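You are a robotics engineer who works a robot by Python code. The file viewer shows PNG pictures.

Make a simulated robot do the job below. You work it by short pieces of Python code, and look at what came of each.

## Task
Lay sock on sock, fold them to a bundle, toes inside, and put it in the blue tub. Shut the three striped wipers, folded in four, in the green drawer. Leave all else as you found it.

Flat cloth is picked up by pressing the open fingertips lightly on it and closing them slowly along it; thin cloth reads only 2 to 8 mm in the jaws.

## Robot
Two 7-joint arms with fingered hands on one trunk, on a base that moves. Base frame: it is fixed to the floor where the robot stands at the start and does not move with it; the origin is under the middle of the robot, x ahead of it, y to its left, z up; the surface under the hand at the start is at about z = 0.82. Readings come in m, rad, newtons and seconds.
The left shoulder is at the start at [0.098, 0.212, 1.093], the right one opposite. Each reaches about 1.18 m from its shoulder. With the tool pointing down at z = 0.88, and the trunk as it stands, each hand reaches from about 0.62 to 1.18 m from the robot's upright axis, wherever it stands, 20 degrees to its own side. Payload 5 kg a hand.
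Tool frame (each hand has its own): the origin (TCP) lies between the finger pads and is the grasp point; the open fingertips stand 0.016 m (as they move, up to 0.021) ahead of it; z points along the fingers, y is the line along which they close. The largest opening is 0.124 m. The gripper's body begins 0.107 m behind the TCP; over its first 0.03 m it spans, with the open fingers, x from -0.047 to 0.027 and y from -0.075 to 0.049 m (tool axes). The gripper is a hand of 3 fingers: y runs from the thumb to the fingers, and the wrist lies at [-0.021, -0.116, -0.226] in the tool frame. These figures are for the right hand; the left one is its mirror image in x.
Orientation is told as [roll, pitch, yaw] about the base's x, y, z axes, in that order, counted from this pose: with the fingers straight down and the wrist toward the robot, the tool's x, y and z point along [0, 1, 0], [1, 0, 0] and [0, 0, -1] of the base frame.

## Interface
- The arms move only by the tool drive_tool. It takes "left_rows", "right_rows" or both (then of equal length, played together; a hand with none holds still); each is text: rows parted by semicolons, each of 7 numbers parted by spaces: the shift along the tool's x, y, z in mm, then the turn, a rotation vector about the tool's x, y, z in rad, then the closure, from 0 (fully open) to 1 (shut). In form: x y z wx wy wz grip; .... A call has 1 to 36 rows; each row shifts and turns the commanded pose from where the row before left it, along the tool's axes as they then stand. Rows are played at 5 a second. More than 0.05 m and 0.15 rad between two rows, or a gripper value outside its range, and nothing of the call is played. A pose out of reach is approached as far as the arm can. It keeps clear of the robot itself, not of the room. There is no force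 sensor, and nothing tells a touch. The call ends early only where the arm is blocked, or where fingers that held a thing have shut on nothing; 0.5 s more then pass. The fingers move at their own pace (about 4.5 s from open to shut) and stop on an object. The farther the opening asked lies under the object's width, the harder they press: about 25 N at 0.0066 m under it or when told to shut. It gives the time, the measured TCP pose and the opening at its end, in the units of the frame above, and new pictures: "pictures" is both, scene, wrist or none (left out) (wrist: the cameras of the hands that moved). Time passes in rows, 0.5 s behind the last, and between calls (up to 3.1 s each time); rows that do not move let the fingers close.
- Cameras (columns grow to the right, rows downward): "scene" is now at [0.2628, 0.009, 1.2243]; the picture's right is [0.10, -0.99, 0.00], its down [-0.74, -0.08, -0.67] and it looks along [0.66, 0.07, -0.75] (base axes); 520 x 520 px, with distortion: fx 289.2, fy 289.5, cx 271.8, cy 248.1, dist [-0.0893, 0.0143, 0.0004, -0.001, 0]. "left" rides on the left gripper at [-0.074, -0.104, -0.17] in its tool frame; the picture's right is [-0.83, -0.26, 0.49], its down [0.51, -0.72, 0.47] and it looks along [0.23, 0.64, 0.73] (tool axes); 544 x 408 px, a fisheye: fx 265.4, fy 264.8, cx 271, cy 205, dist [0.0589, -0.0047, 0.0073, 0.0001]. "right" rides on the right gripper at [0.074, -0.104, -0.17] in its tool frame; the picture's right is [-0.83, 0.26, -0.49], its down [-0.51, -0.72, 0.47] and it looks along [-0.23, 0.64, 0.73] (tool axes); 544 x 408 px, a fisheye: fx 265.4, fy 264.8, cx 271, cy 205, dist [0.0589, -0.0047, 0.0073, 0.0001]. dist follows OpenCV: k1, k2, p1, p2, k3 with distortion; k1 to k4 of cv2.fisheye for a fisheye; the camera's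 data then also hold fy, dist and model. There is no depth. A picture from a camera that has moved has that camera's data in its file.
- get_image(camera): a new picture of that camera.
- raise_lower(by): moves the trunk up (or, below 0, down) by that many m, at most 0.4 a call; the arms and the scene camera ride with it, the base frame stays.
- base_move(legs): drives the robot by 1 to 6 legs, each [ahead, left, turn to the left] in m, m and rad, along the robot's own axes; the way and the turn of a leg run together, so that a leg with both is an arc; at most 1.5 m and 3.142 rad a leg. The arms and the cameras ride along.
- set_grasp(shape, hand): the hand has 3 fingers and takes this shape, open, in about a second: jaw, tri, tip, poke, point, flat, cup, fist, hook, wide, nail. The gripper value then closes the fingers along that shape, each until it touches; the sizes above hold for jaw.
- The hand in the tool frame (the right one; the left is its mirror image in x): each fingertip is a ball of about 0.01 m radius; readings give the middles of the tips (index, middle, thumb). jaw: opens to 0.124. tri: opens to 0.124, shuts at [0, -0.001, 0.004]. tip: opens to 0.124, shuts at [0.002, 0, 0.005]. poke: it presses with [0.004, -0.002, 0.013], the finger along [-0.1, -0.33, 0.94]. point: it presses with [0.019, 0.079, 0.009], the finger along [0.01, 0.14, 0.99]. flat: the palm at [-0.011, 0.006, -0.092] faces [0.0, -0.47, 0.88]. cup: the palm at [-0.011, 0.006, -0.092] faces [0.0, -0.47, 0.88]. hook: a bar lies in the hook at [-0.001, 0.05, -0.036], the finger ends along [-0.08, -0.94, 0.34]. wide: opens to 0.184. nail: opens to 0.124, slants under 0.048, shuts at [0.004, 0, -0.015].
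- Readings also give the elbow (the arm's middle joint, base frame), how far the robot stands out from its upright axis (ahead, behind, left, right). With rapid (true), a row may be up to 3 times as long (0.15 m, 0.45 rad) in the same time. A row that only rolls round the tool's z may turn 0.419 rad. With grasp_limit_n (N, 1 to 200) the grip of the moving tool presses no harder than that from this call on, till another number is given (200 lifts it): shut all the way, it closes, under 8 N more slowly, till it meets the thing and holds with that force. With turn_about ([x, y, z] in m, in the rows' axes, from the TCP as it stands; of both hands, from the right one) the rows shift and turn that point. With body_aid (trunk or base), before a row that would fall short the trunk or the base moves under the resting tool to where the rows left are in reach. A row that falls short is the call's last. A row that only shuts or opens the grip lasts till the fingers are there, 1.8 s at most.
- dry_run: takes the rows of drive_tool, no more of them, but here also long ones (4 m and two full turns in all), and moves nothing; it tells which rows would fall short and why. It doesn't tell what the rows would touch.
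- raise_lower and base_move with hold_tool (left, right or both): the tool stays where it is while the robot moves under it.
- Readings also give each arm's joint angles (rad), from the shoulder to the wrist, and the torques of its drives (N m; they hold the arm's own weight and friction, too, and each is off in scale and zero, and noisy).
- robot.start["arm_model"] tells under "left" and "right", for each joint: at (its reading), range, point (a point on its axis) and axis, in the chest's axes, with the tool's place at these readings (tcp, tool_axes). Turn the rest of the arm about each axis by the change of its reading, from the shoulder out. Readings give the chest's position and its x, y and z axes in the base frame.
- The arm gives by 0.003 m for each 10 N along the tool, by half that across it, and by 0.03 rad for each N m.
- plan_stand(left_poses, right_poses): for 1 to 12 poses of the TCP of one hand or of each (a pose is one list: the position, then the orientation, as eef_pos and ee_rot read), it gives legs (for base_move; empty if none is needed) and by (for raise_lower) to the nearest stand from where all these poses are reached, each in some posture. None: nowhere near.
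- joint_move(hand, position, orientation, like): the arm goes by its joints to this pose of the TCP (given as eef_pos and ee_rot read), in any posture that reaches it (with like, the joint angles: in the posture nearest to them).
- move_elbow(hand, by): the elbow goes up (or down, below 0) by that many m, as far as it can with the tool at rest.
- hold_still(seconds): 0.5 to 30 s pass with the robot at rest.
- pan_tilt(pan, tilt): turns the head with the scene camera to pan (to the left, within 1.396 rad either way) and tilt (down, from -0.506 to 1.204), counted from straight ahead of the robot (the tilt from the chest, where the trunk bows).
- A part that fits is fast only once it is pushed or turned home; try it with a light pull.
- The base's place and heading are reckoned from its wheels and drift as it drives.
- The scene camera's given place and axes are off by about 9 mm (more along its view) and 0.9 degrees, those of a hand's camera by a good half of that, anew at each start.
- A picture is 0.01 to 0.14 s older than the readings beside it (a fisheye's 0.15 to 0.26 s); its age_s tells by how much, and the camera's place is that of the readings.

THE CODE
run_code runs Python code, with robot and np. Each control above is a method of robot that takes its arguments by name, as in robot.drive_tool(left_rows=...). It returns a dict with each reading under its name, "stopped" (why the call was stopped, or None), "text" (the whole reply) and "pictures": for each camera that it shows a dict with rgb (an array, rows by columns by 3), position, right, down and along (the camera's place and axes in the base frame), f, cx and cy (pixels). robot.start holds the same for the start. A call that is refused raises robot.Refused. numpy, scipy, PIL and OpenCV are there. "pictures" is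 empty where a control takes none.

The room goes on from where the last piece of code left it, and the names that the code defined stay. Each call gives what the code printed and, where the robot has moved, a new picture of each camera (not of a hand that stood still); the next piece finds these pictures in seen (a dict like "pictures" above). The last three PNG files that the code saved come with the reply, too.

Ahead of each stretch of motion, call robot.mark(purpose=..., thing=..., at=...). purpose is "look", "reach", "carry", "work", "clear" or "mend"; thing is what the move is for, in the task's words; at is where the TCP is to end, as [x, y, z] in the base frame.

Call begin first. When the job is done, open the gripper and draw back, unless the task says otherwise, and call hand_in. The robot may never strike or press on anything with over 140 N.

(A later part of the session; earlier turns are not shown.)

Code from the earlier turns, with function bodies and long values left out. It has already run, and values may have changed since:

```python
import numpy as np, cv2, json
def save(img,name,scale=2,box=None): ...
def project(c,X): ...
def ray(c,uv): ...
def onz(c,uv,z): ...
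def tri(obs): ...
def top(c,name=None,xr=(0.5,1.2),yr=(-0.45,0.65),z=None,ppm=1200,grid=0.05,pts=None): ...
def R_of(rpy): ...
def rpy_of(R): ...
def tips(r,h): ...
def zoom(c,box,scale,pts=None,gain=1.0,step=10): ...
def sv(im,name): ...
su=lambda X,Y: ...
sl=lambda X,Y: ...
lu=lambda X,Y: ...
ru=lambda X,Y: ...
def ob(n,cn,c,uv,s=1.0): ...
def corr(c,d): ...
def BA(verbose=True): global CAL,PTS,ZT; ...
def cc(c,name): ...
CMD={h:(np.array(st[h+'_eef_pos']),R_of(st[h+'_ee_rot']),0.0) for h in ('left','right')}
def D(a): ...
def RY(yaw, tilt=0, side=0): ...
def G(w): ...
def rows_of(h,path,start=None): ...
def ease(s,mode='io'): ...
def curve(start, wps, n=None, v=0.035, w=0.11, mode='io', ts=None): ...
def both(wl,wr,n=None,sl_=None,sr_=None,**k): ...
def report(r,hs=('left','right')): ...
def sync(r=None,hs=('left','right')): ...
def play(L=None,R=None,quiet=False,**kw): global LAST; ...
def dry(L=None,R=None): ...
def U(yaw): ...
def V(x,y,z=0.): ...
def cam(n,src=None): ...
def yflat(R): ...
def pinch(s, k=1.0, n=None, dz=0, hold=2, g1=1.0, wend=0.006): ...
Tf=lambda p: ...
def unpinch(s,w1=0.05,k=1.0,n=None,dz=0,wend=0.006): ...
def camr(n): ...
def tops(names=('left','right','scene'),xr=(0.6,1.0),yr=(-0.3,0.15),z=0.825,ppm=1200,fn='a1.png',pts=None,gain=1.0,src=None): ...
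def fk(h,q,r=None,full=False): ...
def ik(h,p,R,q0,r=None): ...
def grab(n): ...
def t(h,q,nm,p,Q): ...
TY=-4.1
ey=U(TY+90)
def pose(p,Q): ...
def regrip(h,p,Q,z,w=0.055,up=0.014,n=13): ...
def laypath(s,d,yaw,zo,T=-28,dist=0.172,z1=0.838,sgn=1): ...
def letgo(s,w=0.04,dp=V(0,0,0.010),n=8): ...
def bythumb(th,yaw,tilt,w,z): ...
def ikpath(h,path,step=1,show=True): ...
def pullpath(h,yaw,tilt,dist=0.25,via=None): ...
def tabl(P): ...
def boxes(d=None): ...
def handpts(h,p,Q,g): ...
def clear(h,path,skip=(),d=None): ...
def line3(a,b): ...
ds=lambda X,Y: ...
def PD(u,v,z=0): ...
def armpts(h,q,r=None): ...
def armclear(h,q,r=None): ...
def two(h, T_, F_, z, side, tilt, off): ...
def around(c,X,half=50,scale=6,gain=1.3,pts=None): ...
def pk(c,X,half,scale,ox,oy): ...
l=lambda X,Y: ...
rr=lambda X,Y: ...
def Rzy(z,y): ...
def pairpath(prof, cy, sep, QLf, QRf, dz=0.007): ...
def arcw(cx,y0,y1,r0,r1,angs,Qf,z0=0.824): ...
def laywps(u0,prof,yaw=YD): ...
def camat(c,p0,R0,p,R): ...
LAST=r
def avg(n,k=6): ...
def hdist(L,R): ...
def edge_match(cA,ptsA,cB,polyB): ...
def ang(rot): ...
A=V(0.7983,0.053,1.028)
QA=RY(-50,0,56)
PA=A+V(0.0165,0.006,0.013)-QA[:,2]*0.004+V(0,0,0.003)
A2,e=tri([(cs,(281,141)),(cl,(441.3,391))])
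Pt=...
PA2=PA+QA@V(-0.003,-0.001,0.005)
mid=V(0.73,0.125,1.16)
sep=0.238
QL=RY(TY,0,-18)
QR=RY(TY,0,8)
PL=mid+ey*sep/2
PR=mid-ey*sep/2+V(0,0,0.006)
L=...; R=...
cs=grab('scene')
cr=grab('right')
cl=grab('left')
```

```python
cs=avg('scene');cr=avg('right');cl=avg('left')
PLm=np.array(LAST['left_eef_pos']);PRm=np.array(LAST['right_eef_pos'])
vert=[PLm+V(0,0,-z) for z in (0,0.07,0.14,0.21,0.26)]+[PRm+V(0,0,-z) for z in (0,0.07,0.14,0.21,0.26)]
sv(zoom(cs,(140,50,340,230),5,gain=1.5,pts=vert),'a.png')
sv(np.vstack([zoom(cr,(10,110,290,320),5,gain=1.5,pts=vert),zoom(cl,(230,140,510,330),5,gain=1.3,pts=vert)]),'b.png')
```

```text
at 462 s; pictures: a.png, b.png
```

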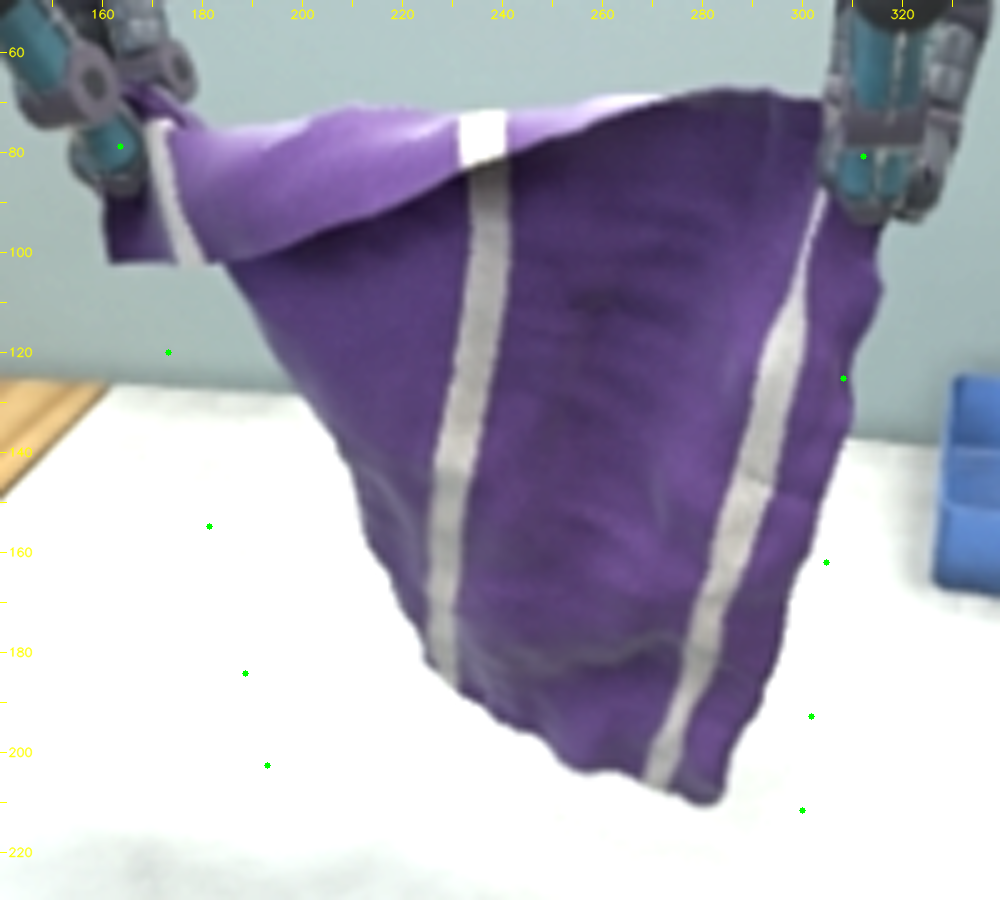

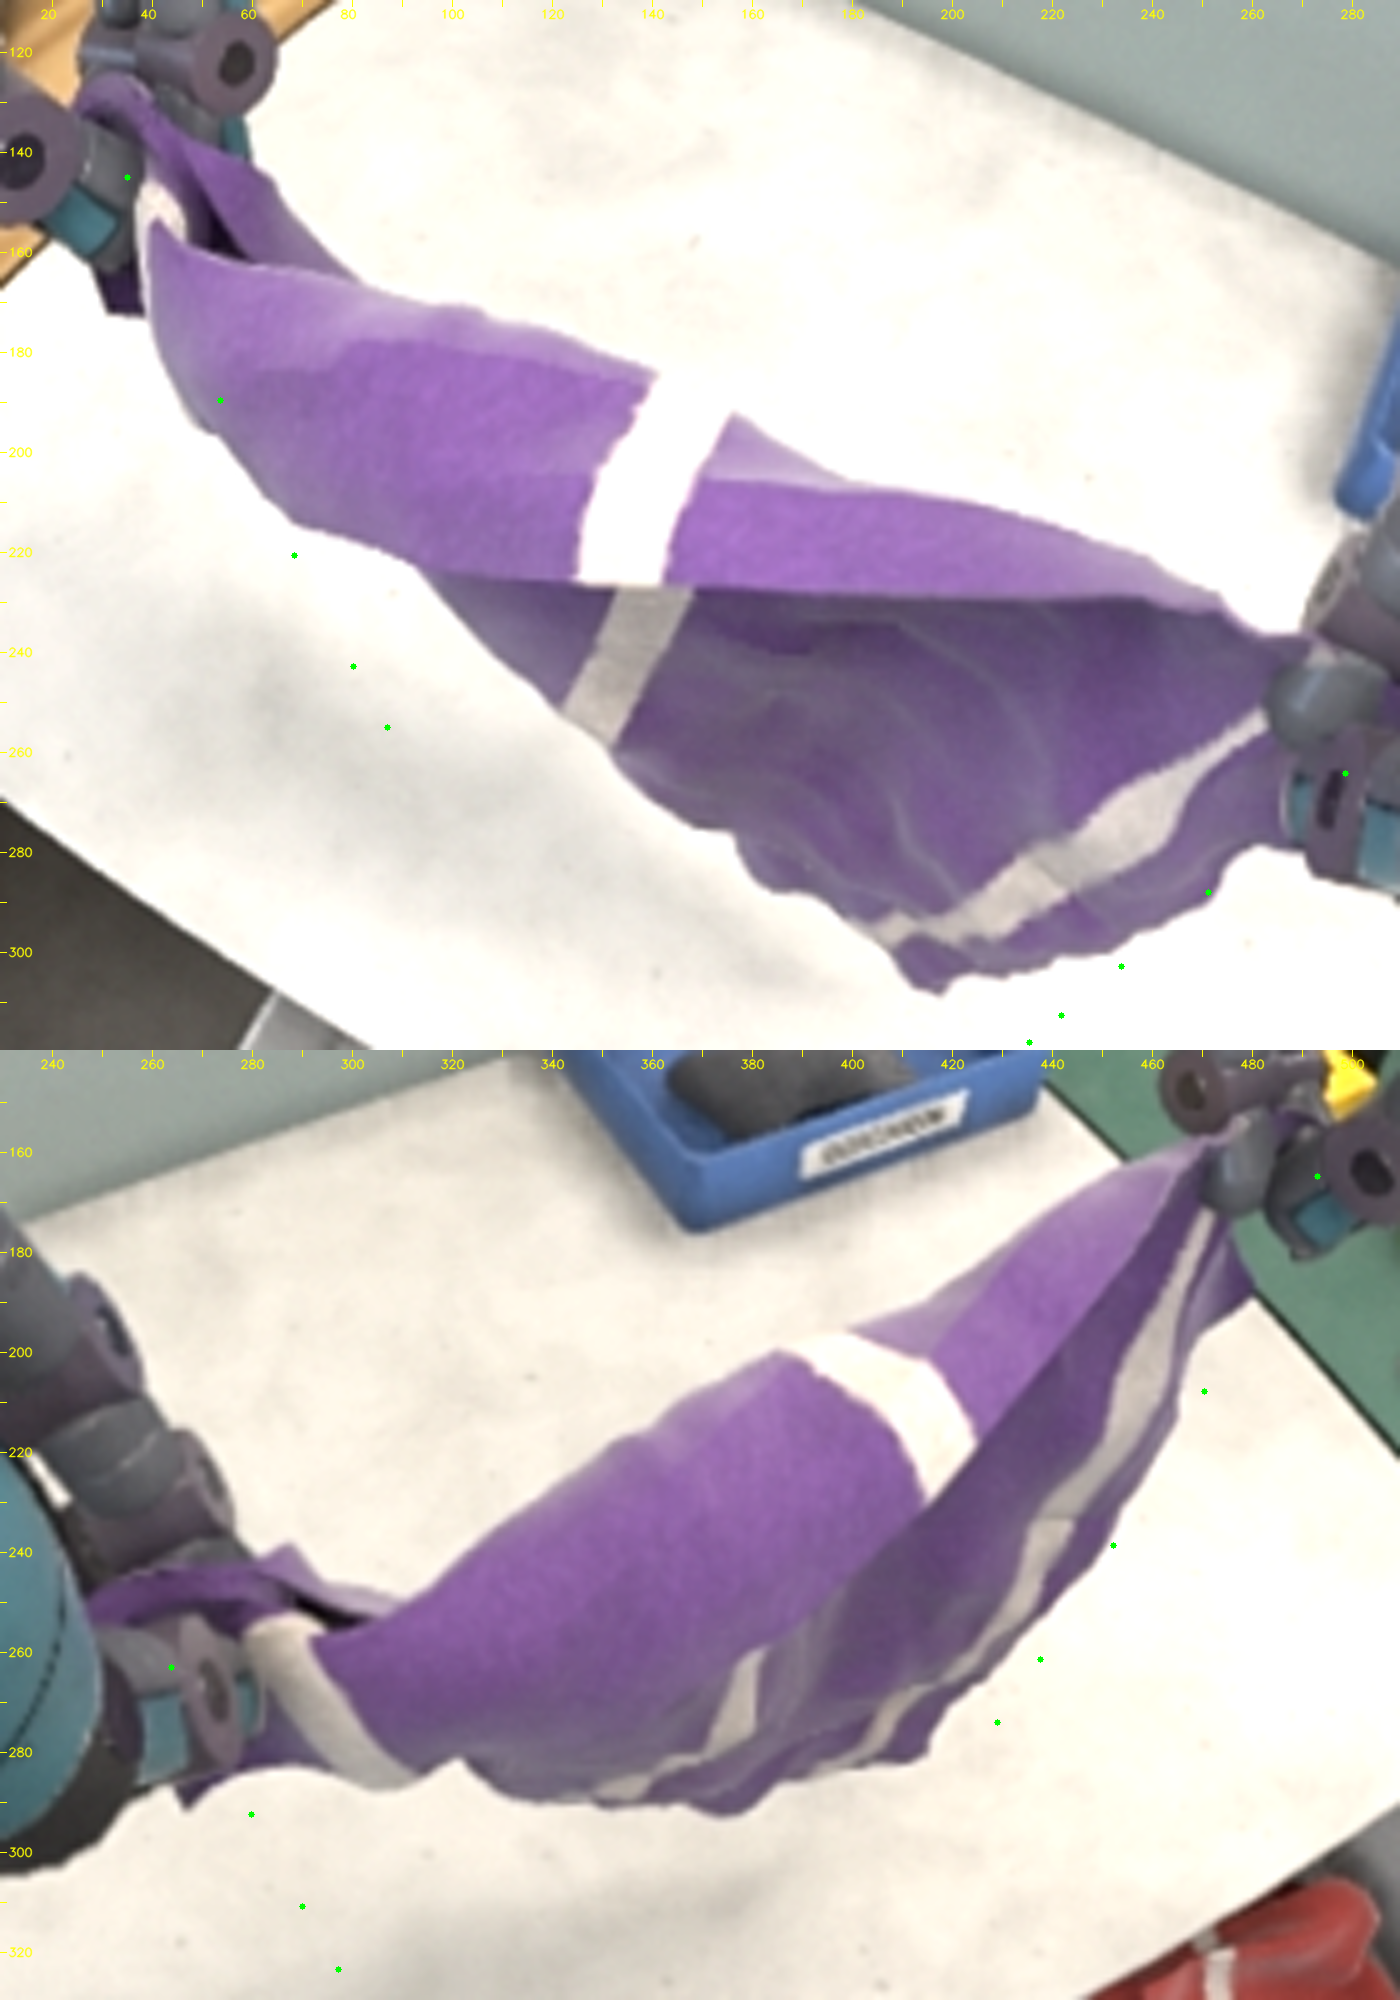

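```python
PR1=V(0.82,0.02,1.245);QR1=RY(0,18,0)
L1,R1=both([(V(0.765,0.205,1.10),RY(-2,0,-38),1.0),(V(0.785,0.115,1.035),RY(0,0,-58),1.0)],[(V(0.77,0.012,1.205),RY(-2,9,4),1.0),(PR1,QR1,1.0)],n=13,ts=[1.0,1.0])
sL=L1[-1];z=sL[1][:,2]
L2=[(sL[0],sL[1],G(0.012)),(sL[0],sL[1],G(0.022))]+curve((sL[0],sL[1],G(0.022)),[(V(0.775,0.215,1.06),RY(0,0,-64),G(0.04))],n=8)
L=L1+L2;R=R1+[R1[-1]]*len(L2)
print([round(float(np.linalg.norm(a[0]-b[0])),3) for a,b in zip(L,R)],hdist(L,R))
Qs=ikpath('left',L);print(min(armclear('left',q)['front'][0] for q in Qs));ikpath('right',R);dry(L,R)
```

```text
[0.236, 0.234, 0.231, 0.227, 0.223, 0.22, 0.219, 0.219, 0.219, 0.221, 0.225, 0.229, 0.233, 0.233, 0.233, 0.235, 0.238, 0.242, 0.248, 0.255, 0.262, 0.268, 0.273] (0.129, 0)
  min [ 1.2   0.84 -0.69  1.83  1.32 -1.49  0.82] max [ 1.75  0.97 -0.42  1.91  1.63 -0.85  1.04] err 0.0
0.289
  min [ 2.41  0.5  -1.54  1.76 -2.12  1.43 -1.85] max [ 2.49  0.6  -1.48  1.92 -1.88  1.5  -1.7 ] err 0.0
every row is in reach
left fingertips at the last pose, as now bent (base frame): [[0.785, 0.208, 1.065], [0.778, 0.22, 1.046], [0.768, 0.213, 1.06]]
right fingertips at the last pose, as now bent (base frame): [[0.831, 0.025, 1.246], [0.828, 0.003, 1.246], [0.816, 0.016, 1.245]]
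at 462 s; pictures: scene
```

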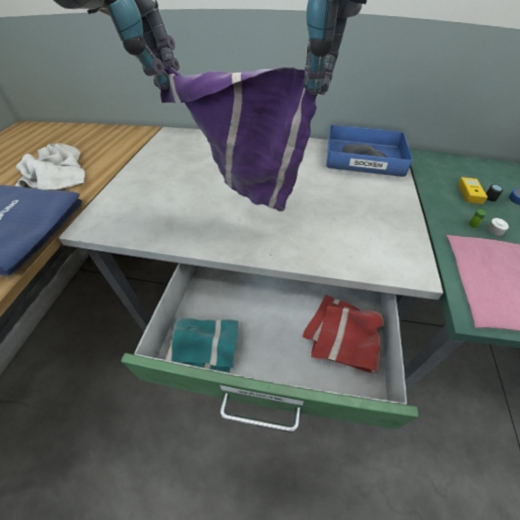

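```python
robot.mark(purpose='mend',thing='purple striped wiper',at=[0.775,0.215,1.06])
r=play(L,R)
cs=grab('scene');cr=grab('right');cl=grab('left')
sv(zoom(cs,(170,0,380,230),4,gain=1.3),'a.png')
sv(np.vstack([cv2.resize(cr['rgb'],None,fx=2,fy=2,interpolation=cv2.INTER_CUBIC),cv2.resize(cl['rgb'],None,fx=2,fy=2,interpolation=cv2.INTER_CUBIC)]),'b.png')
```

```text
l t=467.7 [0.7746 0.2158 1.0603] err mm [-0.4  0.8  0.3] rot 0.004 w 0.0397 tipz [1.0671 1.0437 1.0583] tq [33.4, 27.99, 15.74, 5.68]
r t=467.7 [0.8208 0.0177 1.2466] err mm [ 0.8 -2.3  1.6] rot 0.004 w 0.0032 tipz [1.2455 1.246  1.2441] tq [38.56, -2.21, 17.16, -1.43]
at 468 s; pictures: scene, right, left, a.png, b.png
```

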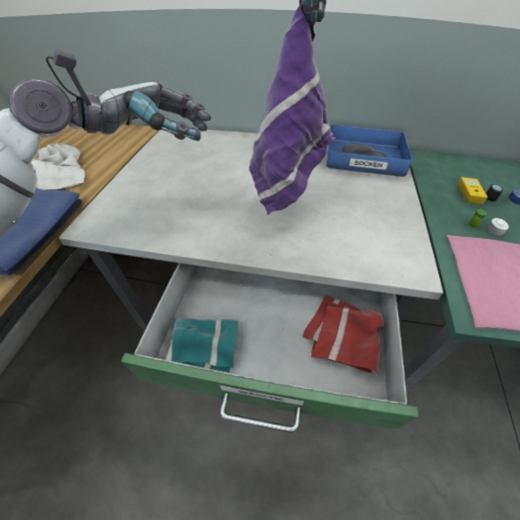

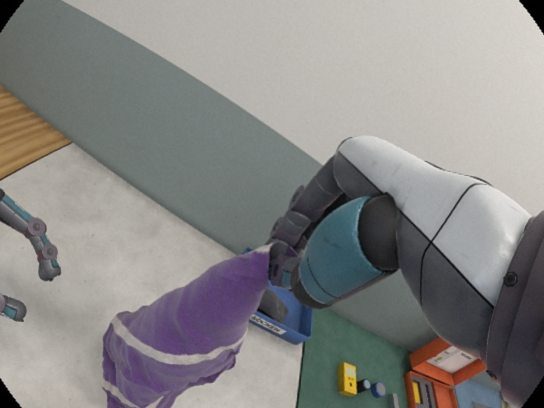

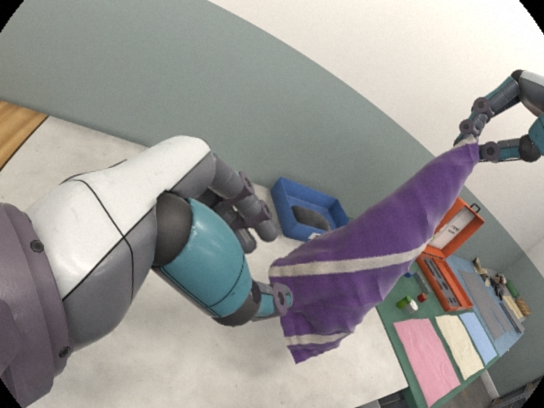

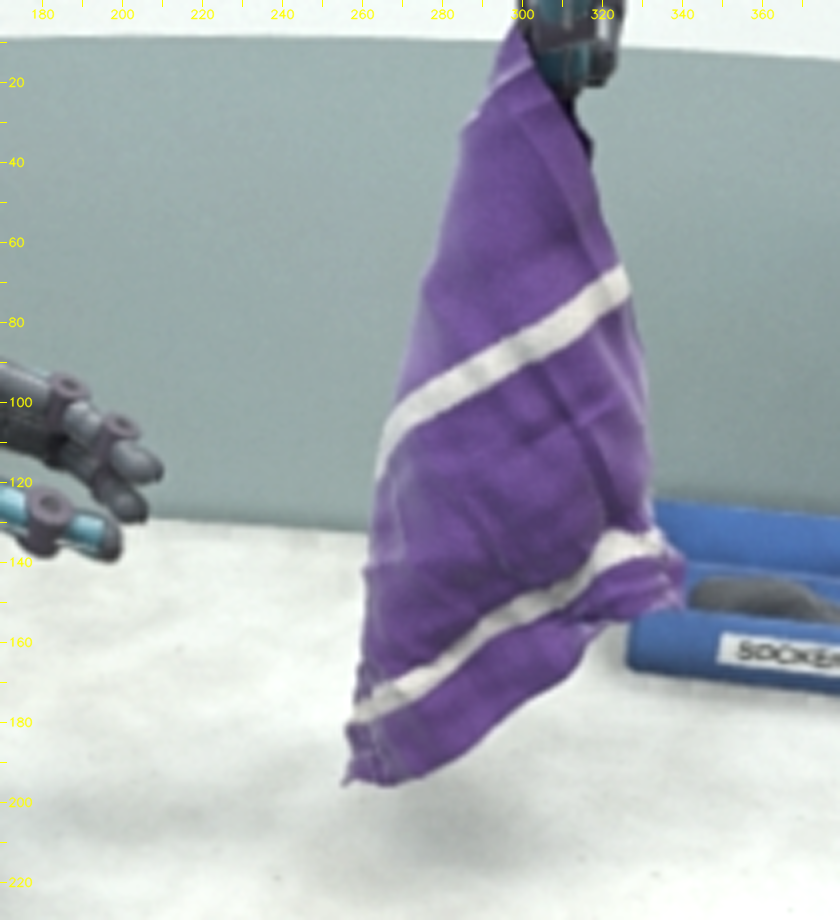

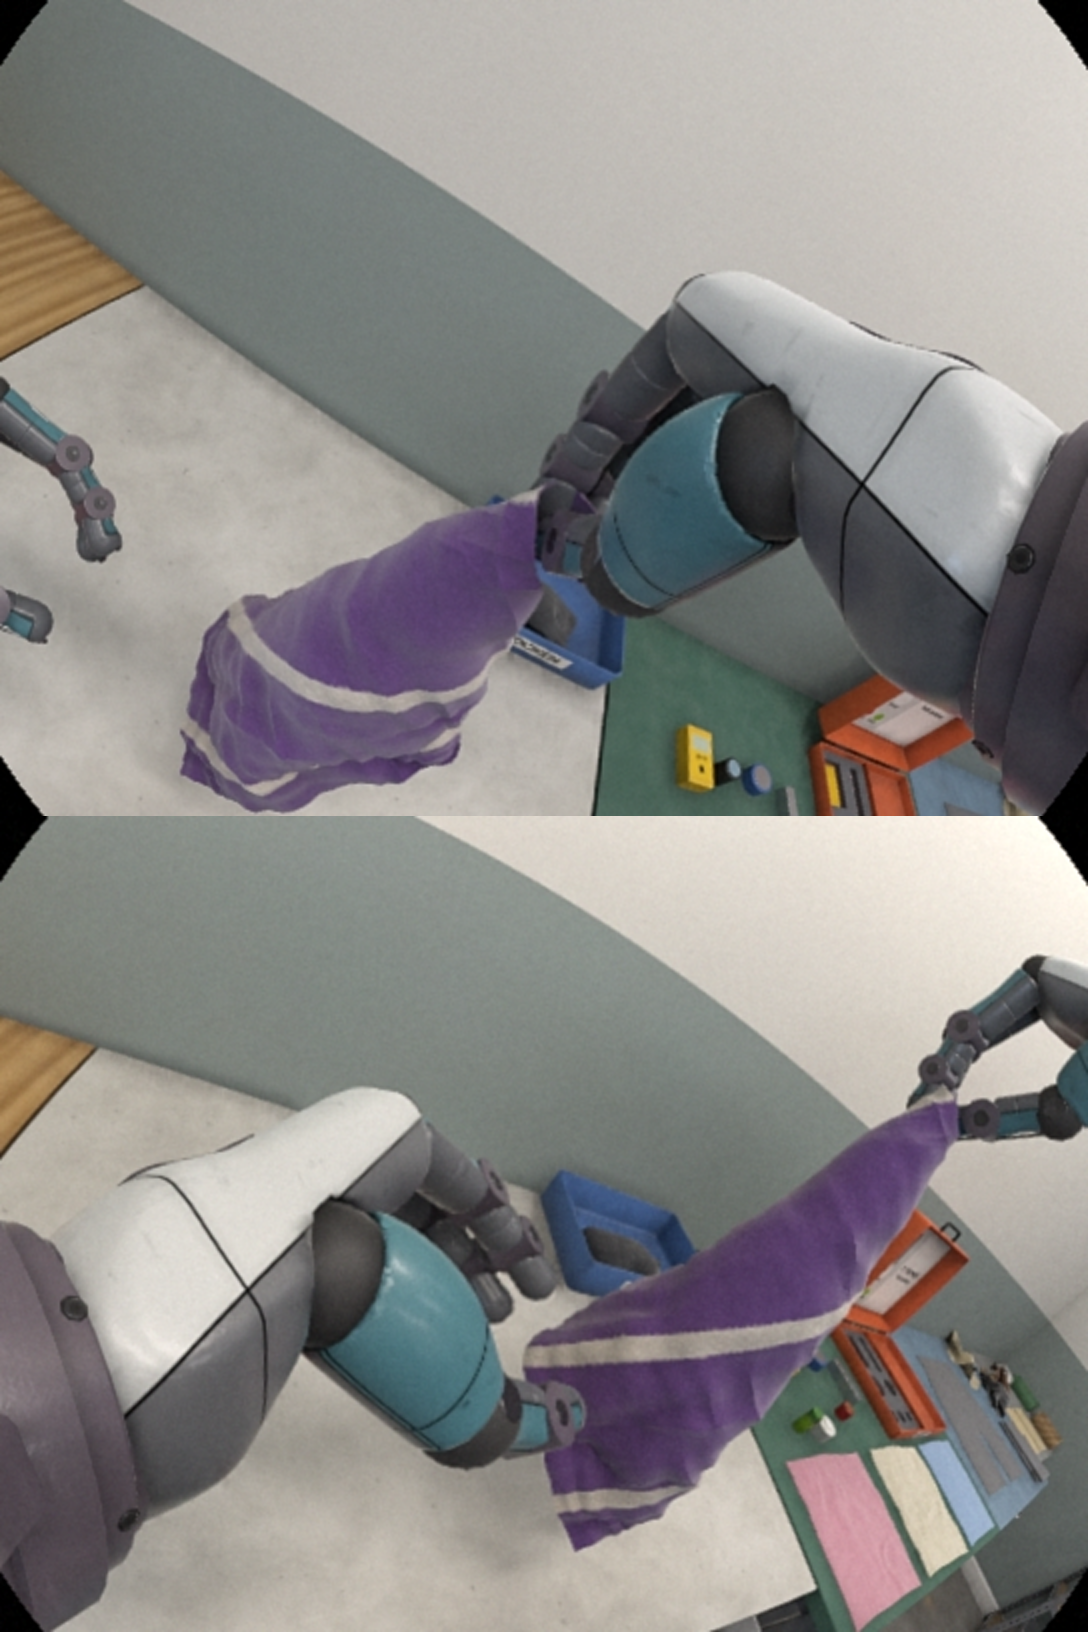

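```python
cs=avg('scene');cr=avg('right');cl=avg('left')
sv(np.hstack([zoom(cs,(240,90,355,220),7,gain=1.5),zoom(cr,(80,278,250,408),7,gain=1.5)[:, :1190]]),'a.png')
sv(zoom(cl,(255,130,490,370),5,gain=1.4),'b.png')
lim=np.array(robot.start['arm_model']['right']['range'])
for P in (V(0.82,0.02,1.245),V(0.85,-0.06,1.235)):
  for yaw,tilt,side in [(-45,18,0),(-70,18,0),(-90,10,0),(-110,0,10),(-30,18,-25),(-45,10,-25),(-45,0,-40),(-70,0,-20),(-90,0,-20),(0,18,-40)]:
    R=curve(CMD['right'],[(P,RY(yaw,tilt,side),1.0)],n=16)
    print(P,yaw,tilt,side,end='');Qs=ikpath('right',R,show=False);q,e,er=ik('right',P,RY(yaw,tilt,side),Qs[-1]);print(q.round(2),round(e,3),np.round(er,3))
```

```text
[0.82  0.02  1.245] -45 18 0[ 2.54  0.21 -1.63  1.48 -2.09  2.01 -1.34] 0.0 0.0
[0.82  0.02  1.245] -70 18 0[ 2.74 -0.01 -2.03  1.2  -1.61  2.01 -1.06] 0.0 0.0
[0.82  0.02  1.245] -90 10 0[ 2.8  -0.15 -2.31  0.93 -1.17  2.01 -0.94] 0.0 0.0
[0.82  0.02  1.245] -110 0 10[ 2.79 -0.09 -2.25  0.94 -1.06  2.01 -0.5 ] 0.0 0.0
[0.82  0.02  1.245] -30 18 -25[ 2.61  0.1  -1.79  1.34 -2.01  2.01 -1.74] 0.0 0.0
[0.82  0.02  1.245] -45 10 -25[ 2.69 -0.03 -1.99  1.08 -1.66  2.01 -1.68] 0.0 0.0
[0.82  0.02  1.245] -45 0 -40[ 2.71 -0.23 -2.35  0.74 -1.31  2.01 -2.07] 0.0 0.0
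[0.82  0.02  1.245] -70 0 -20[ 2.75 -0.17 -2.35  0.78 -1.09  2.01 -1.51] 0.0 0.0
[0.82  0.02  1.245] -90 0 -20[ 2.8  -0.2  -2.57  0.78 -0.77  2.01 -1.25] 0.016 0.085
[0.82  0.02  1.245] 0 18 -40[ 2.63  0.19 -1.8   1.57 -2.18  1.81 -2.07] 0.0 0.0
[ 0.85  -0.06   1.235] -45 18 0[ 2.52  0.35 -1.65  1.52 -2.14  1.94 -1.41] 0.0 0.0
[ 0.85  -0.06   1.235] -70 18 0[ 2.68  0.14 -1.98  1.25 -1.76  2.01 -1.11] 0.0 0.0
[ 0.85  -0.06   1.235] -90 10 0[ 2.74 -0.   -2.23  0.99 -1.34  2.01 -0.97] 0.0 0.0
[ 0.85  -0.06   1.235] -110 0 10[ 2.74  0.04 -2.18  0.98 -1.22  2.01 -0.54] 0.0 0.0
[ 0.85  -0.06   1.235] -30 18 -25[ 2.57  0.23 -1.78  1.39 -2.11  1.97 -1.8 ] 0.0 0.0
[ 0.85  -0.06   1.235] -45 10 -25[ 2.63  0.12 -1.92  1.13 -1.81  2.01 -1.74] 0.0 0.0
[ 0.85  -0.06   1.235] -45 0 -40[ 2.66 -0.07 -2.22  0.81 -1.52  2.01 -2.09] 0.0 0.0
[ 0.85  -0.06   1.235] -70 0 -20[ 2.7  -0.02 -2.24  0.82 -1.29  2.01 -1.54] 0.0 0.0
[ 0.85  -0.06   1.235] -90 0 -20[ 2.74 -0.11 -2.57  0.74 -0.89  2.01 -1.34] 0.011 0.063
[ 0.85  -0.06   1.235] 0 18 -40[ 2.61  0.33 -1.82  1.61 -2.24  1.74 -2.12] 0.0 0.0
at 474 s; pictures: a.png, b.png
```

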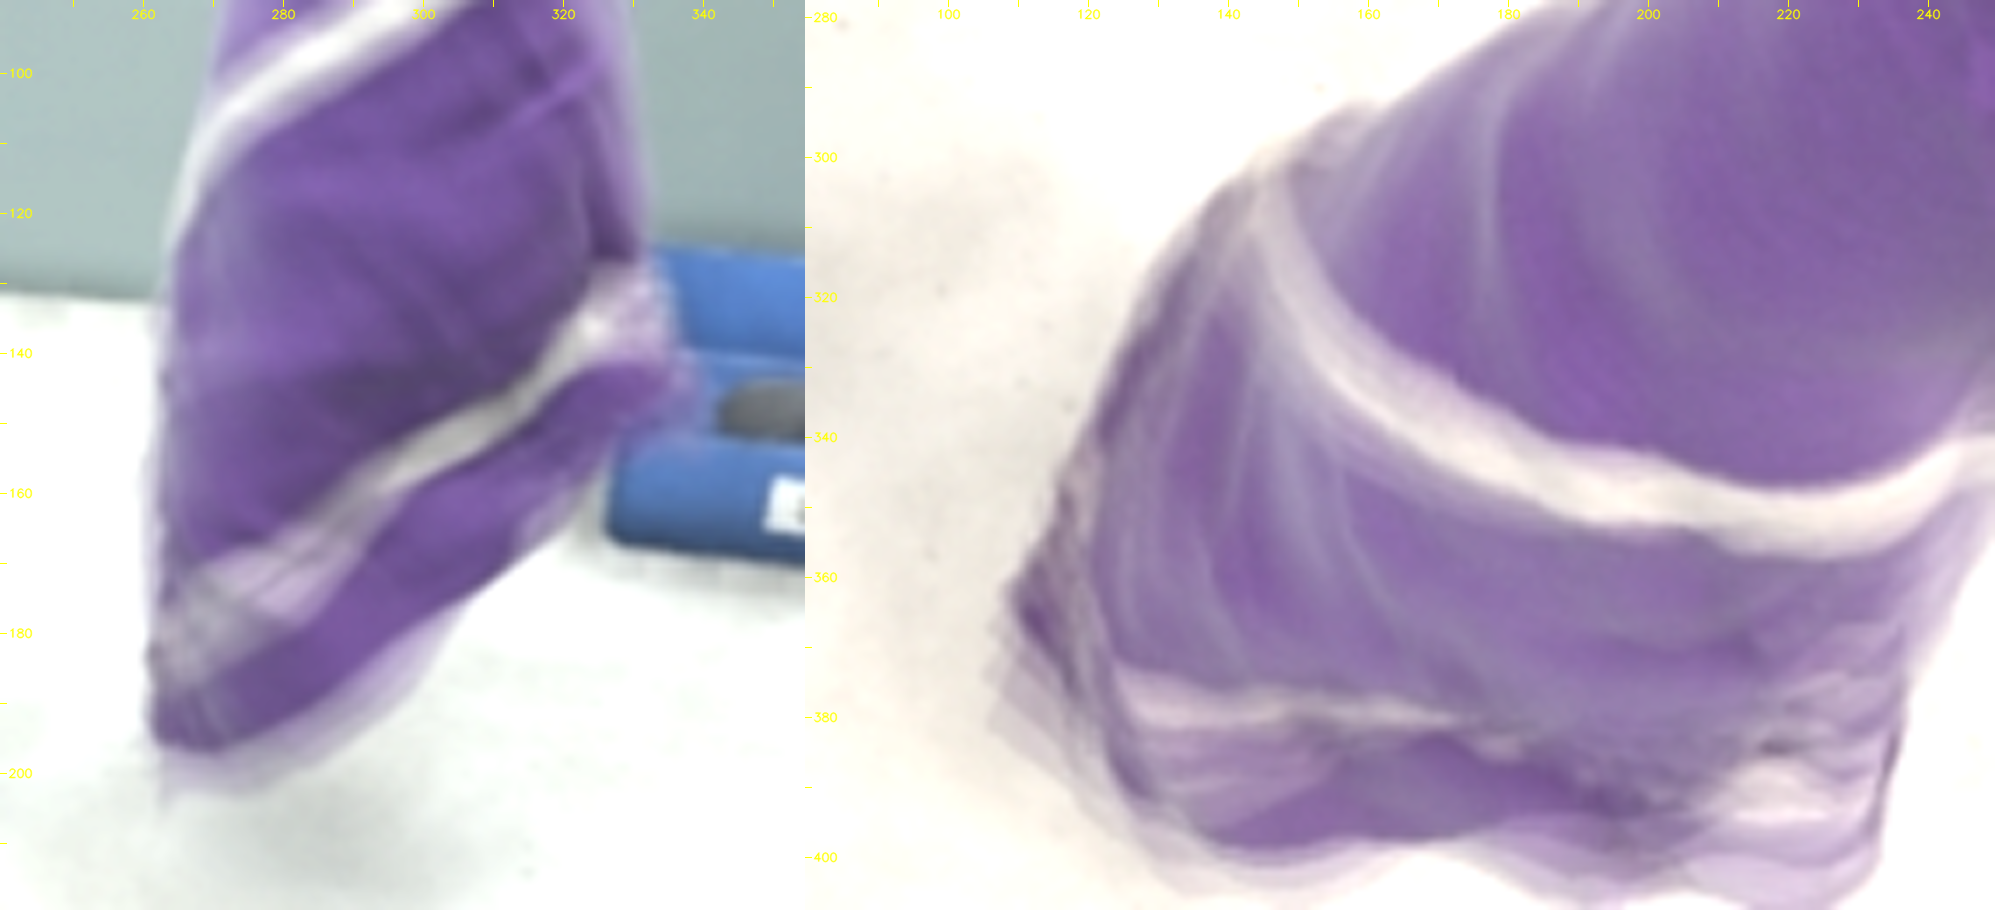

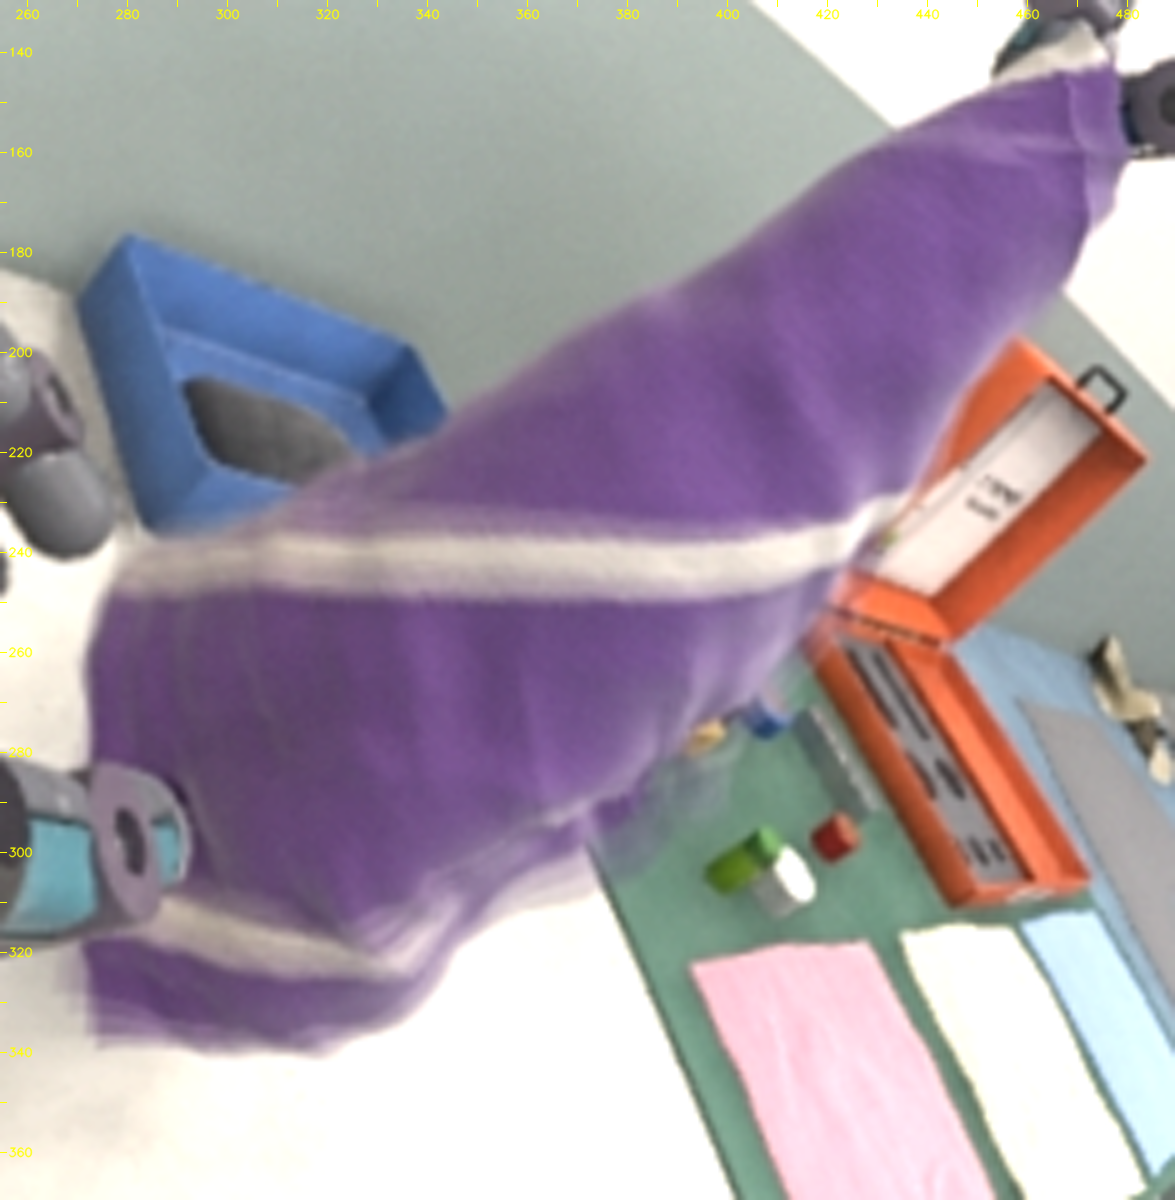

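```python
for P in (V(0.82,0.02,1.245),V(0.86,-0.06,1.225),V(0.90,-0.10,1.22)):
  for yaw,tilt,side in [(-70,10,0),(-90,0,10),(-110,0,10),(-120,-10,20),(-60,0,-25)]:
    R=curve(CMD['right'],[(P,RY(yaw,tilt,side),1.0)],n=22)
    t=robot.dry_run(right_rows=rows_of('right',R))['text'];print(P,yaw,tilt,side,t[:170].split('\n')[0])
```

```text
[0.82  0.02  1.245] -70 10 0 every row is in reach
[0.82  0.02  1.245] -90 0 10 every row is in reach
[0.82  0.02  1.245] -110 0 10 every row is in reach
[0.82  0.02  1.245] -120 -10 20 every row is in reach
[0.82  0.02  1.245] -60 0 -25 every row is in reach
[ 0.86  -0.06   1.225] -70 10 0 every row is in reach
[ 0.86  -0.06   1.225] -90 0 10 every row is in reach
[ 0.86  -0.06   1.225] -110 0 10 every row is in reach
[ 0.86  -0.06   1.225] -120 -10 20 every row is in reach
[ 0.86  -0.06   1.225] -60 0 -25 every row is in reach
[ 0.9  -0.1   1.22] -70 10 0 every row is in reach
[ 0.9  -0.1   1.22] -90 0 10 every row is in reach
[ 0.9  -0.1   1.22] -110 0 10 every row is in reach
[ 0.9  -0.1   1.22] -120 -10 20 every row is in reach
[ 0.9  -0.1   1.22] -60 0 -25 every row is in reach
at 475 s; pictures: scene
```

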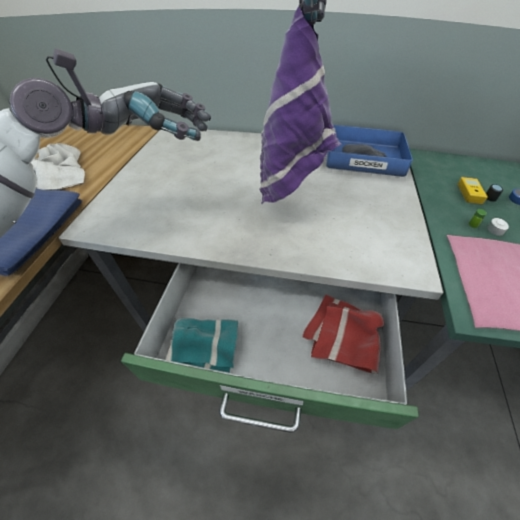

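```python
ims=[]
for i in range(2):
    cs=grab('scene');cr=grab('right');cl=grab('left')
    ims.append(np.hstack([zoom(cs,(240,90,355,220),5,gain=1.5),zoom(cr,(90,278,250,408),5,gain=1.5),zoom(cl,(320,220,440,350),5,gain=1.5)]))
sv(np.vstack(ims),'a.png')
```

```text
at 475 s; pictures: a.png
```

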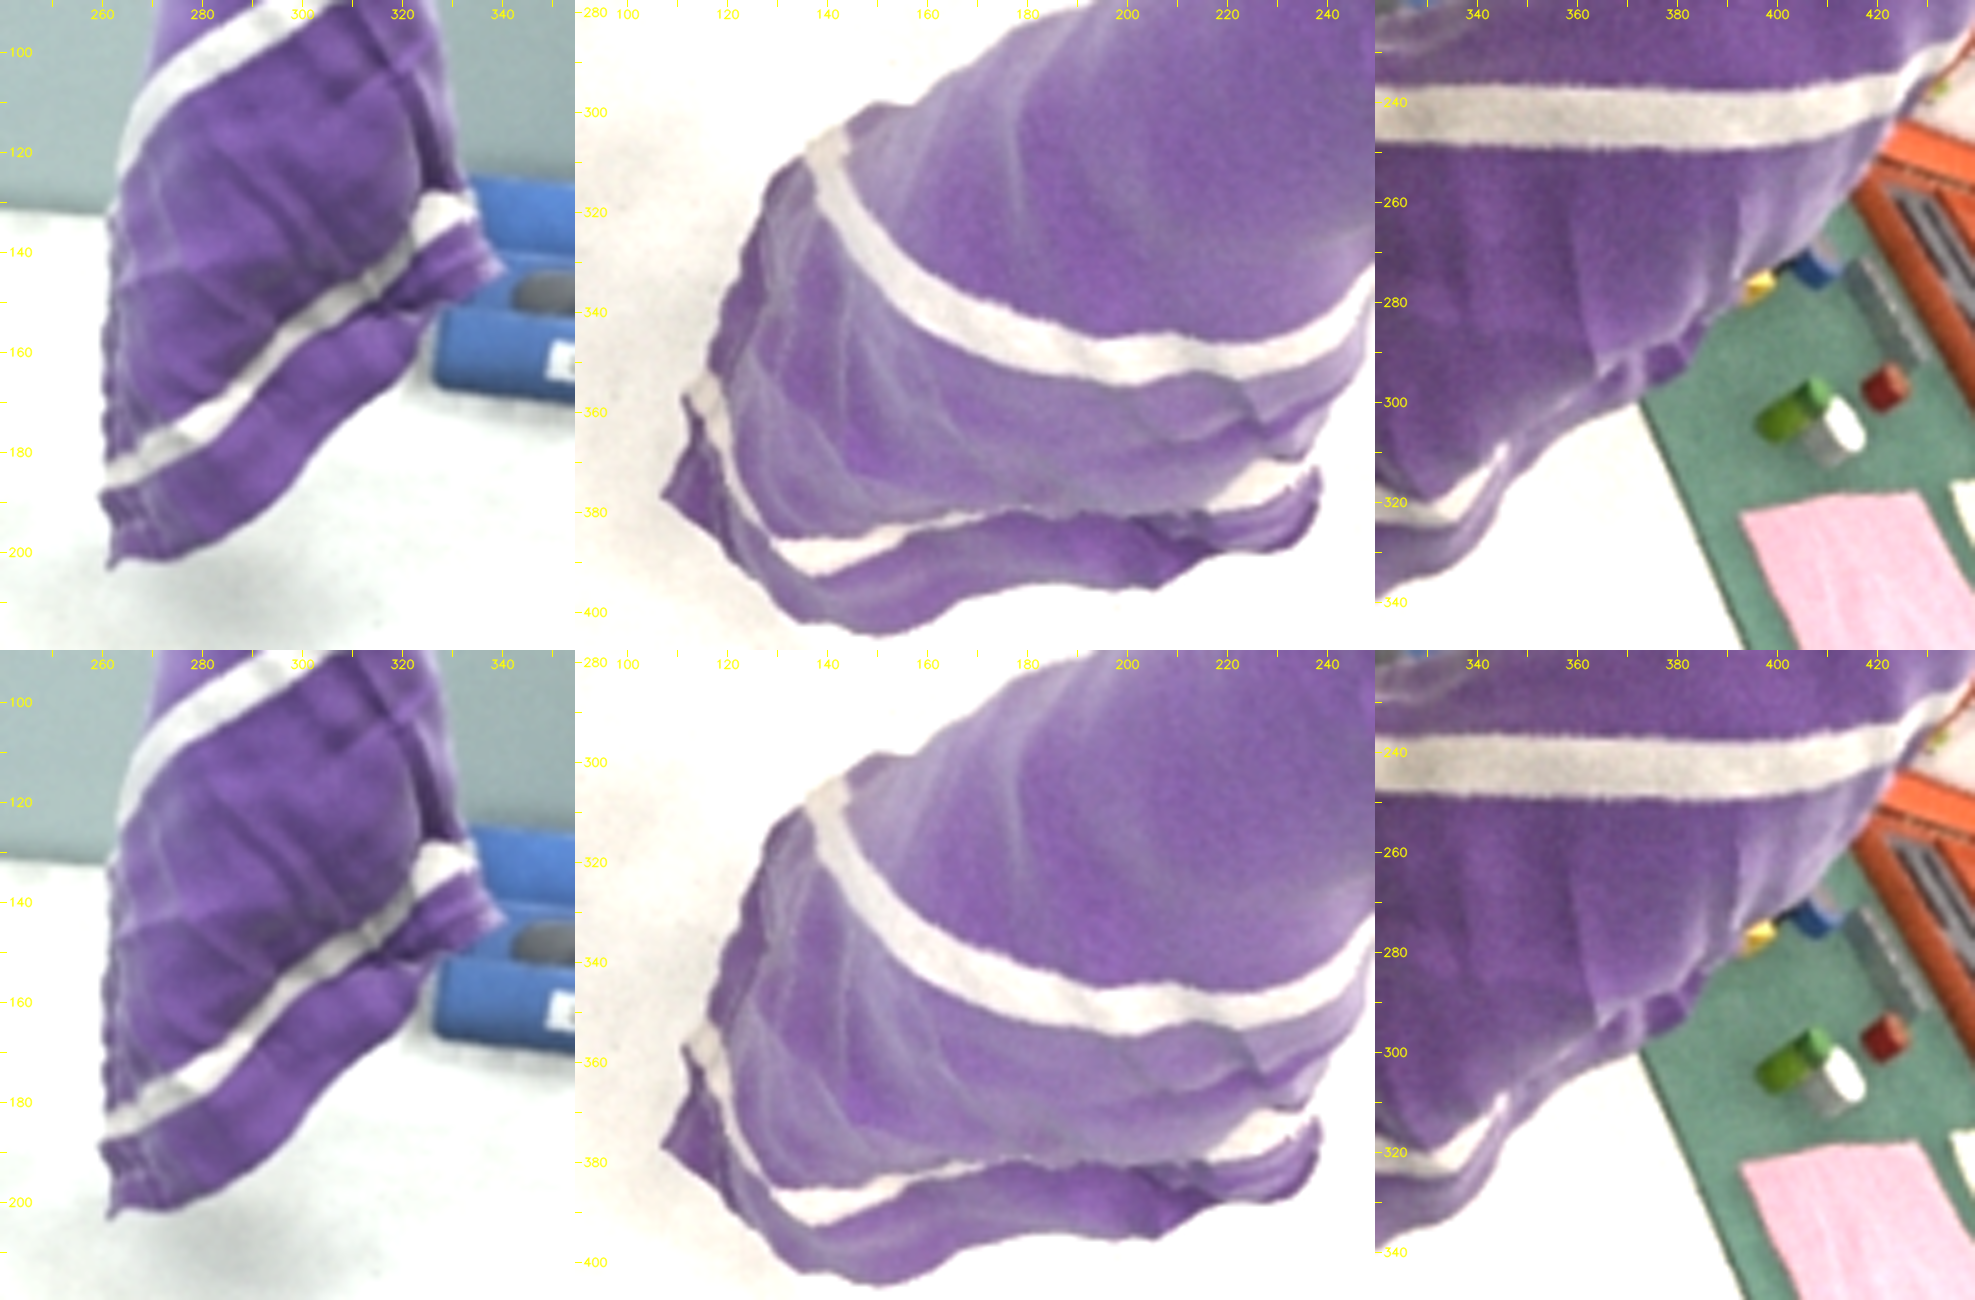

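```python
cs=avg('scene');cr=avg('right');cl=avg('left')
Kk,e=tri([(cs,(340,143)),(cr,(238,371))]);print(Kk,e,project(cl,Kk))
E2=edge_match(cs,[(337,146),(333,149.5),(328,151),(324,158),(318,168),(306,176),(296,190),(280,200)],cr,[(238,371),(238.5,378),(234,386),(228,388),(216,388),(206,396),(188,394),(168,397),(152,405),(136,402)])
Cc,e=tri([(cs,(261.5,203.5)),(cr,(107,376.5))]);print('C',Cc,e)
print(tri([(cs,(334,130)),(cr,(235,371))]))
sv(np.hstack([zoom(cs,(305,110,355,170),14,gain=1.5),zoom(cr,(200,345,260,405),14,gain=1.5)]),'a.png')
```

```text
[ 0.8208 -0.068   1.0192] [0.0008, 0.0008] [[383.7801 264.6759]]
(337, 146) [230.1 387.3] [ 0.7901 -0.0579  1.0279] [0.0001, 0.0001]
(333, 149.5) [223. 388.] [ 0.7881 -0.051   1.0208] [0.0001, 0.0001]
(328, 151) [215.3 388.6] [ 0.7842 -0.041   1.0189] [0.0001, 0.0001]
(324, 158) [206. 396.] [ 0.7722 -0.034   1.0096] [0.0001, 0.0001]
(318, 168) [193.6 394.6] [ 0.7748 -0.0247  0.9841] [0.0002, 0.0002]
(306, 176) [173.5 396.2] [ 0.7657 -0.0015  0.9688] [0.0002, 0.0002]
(296, 190) [154.2 403.9] [0.7491 0.0168 0.9437] [0.0002, 0.0002]
(280, 200) [136. 402.] [0.7441 0.0445 0.9196] [0.0053, 0.0053]
C [0.7693 0.094  0.884 ] [0.0001, 0.0001]
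(array([ 0.8053, -0.0489,  1.0536]), [0.0001, 0.0001])
at 475 s; pictures: a.png
```

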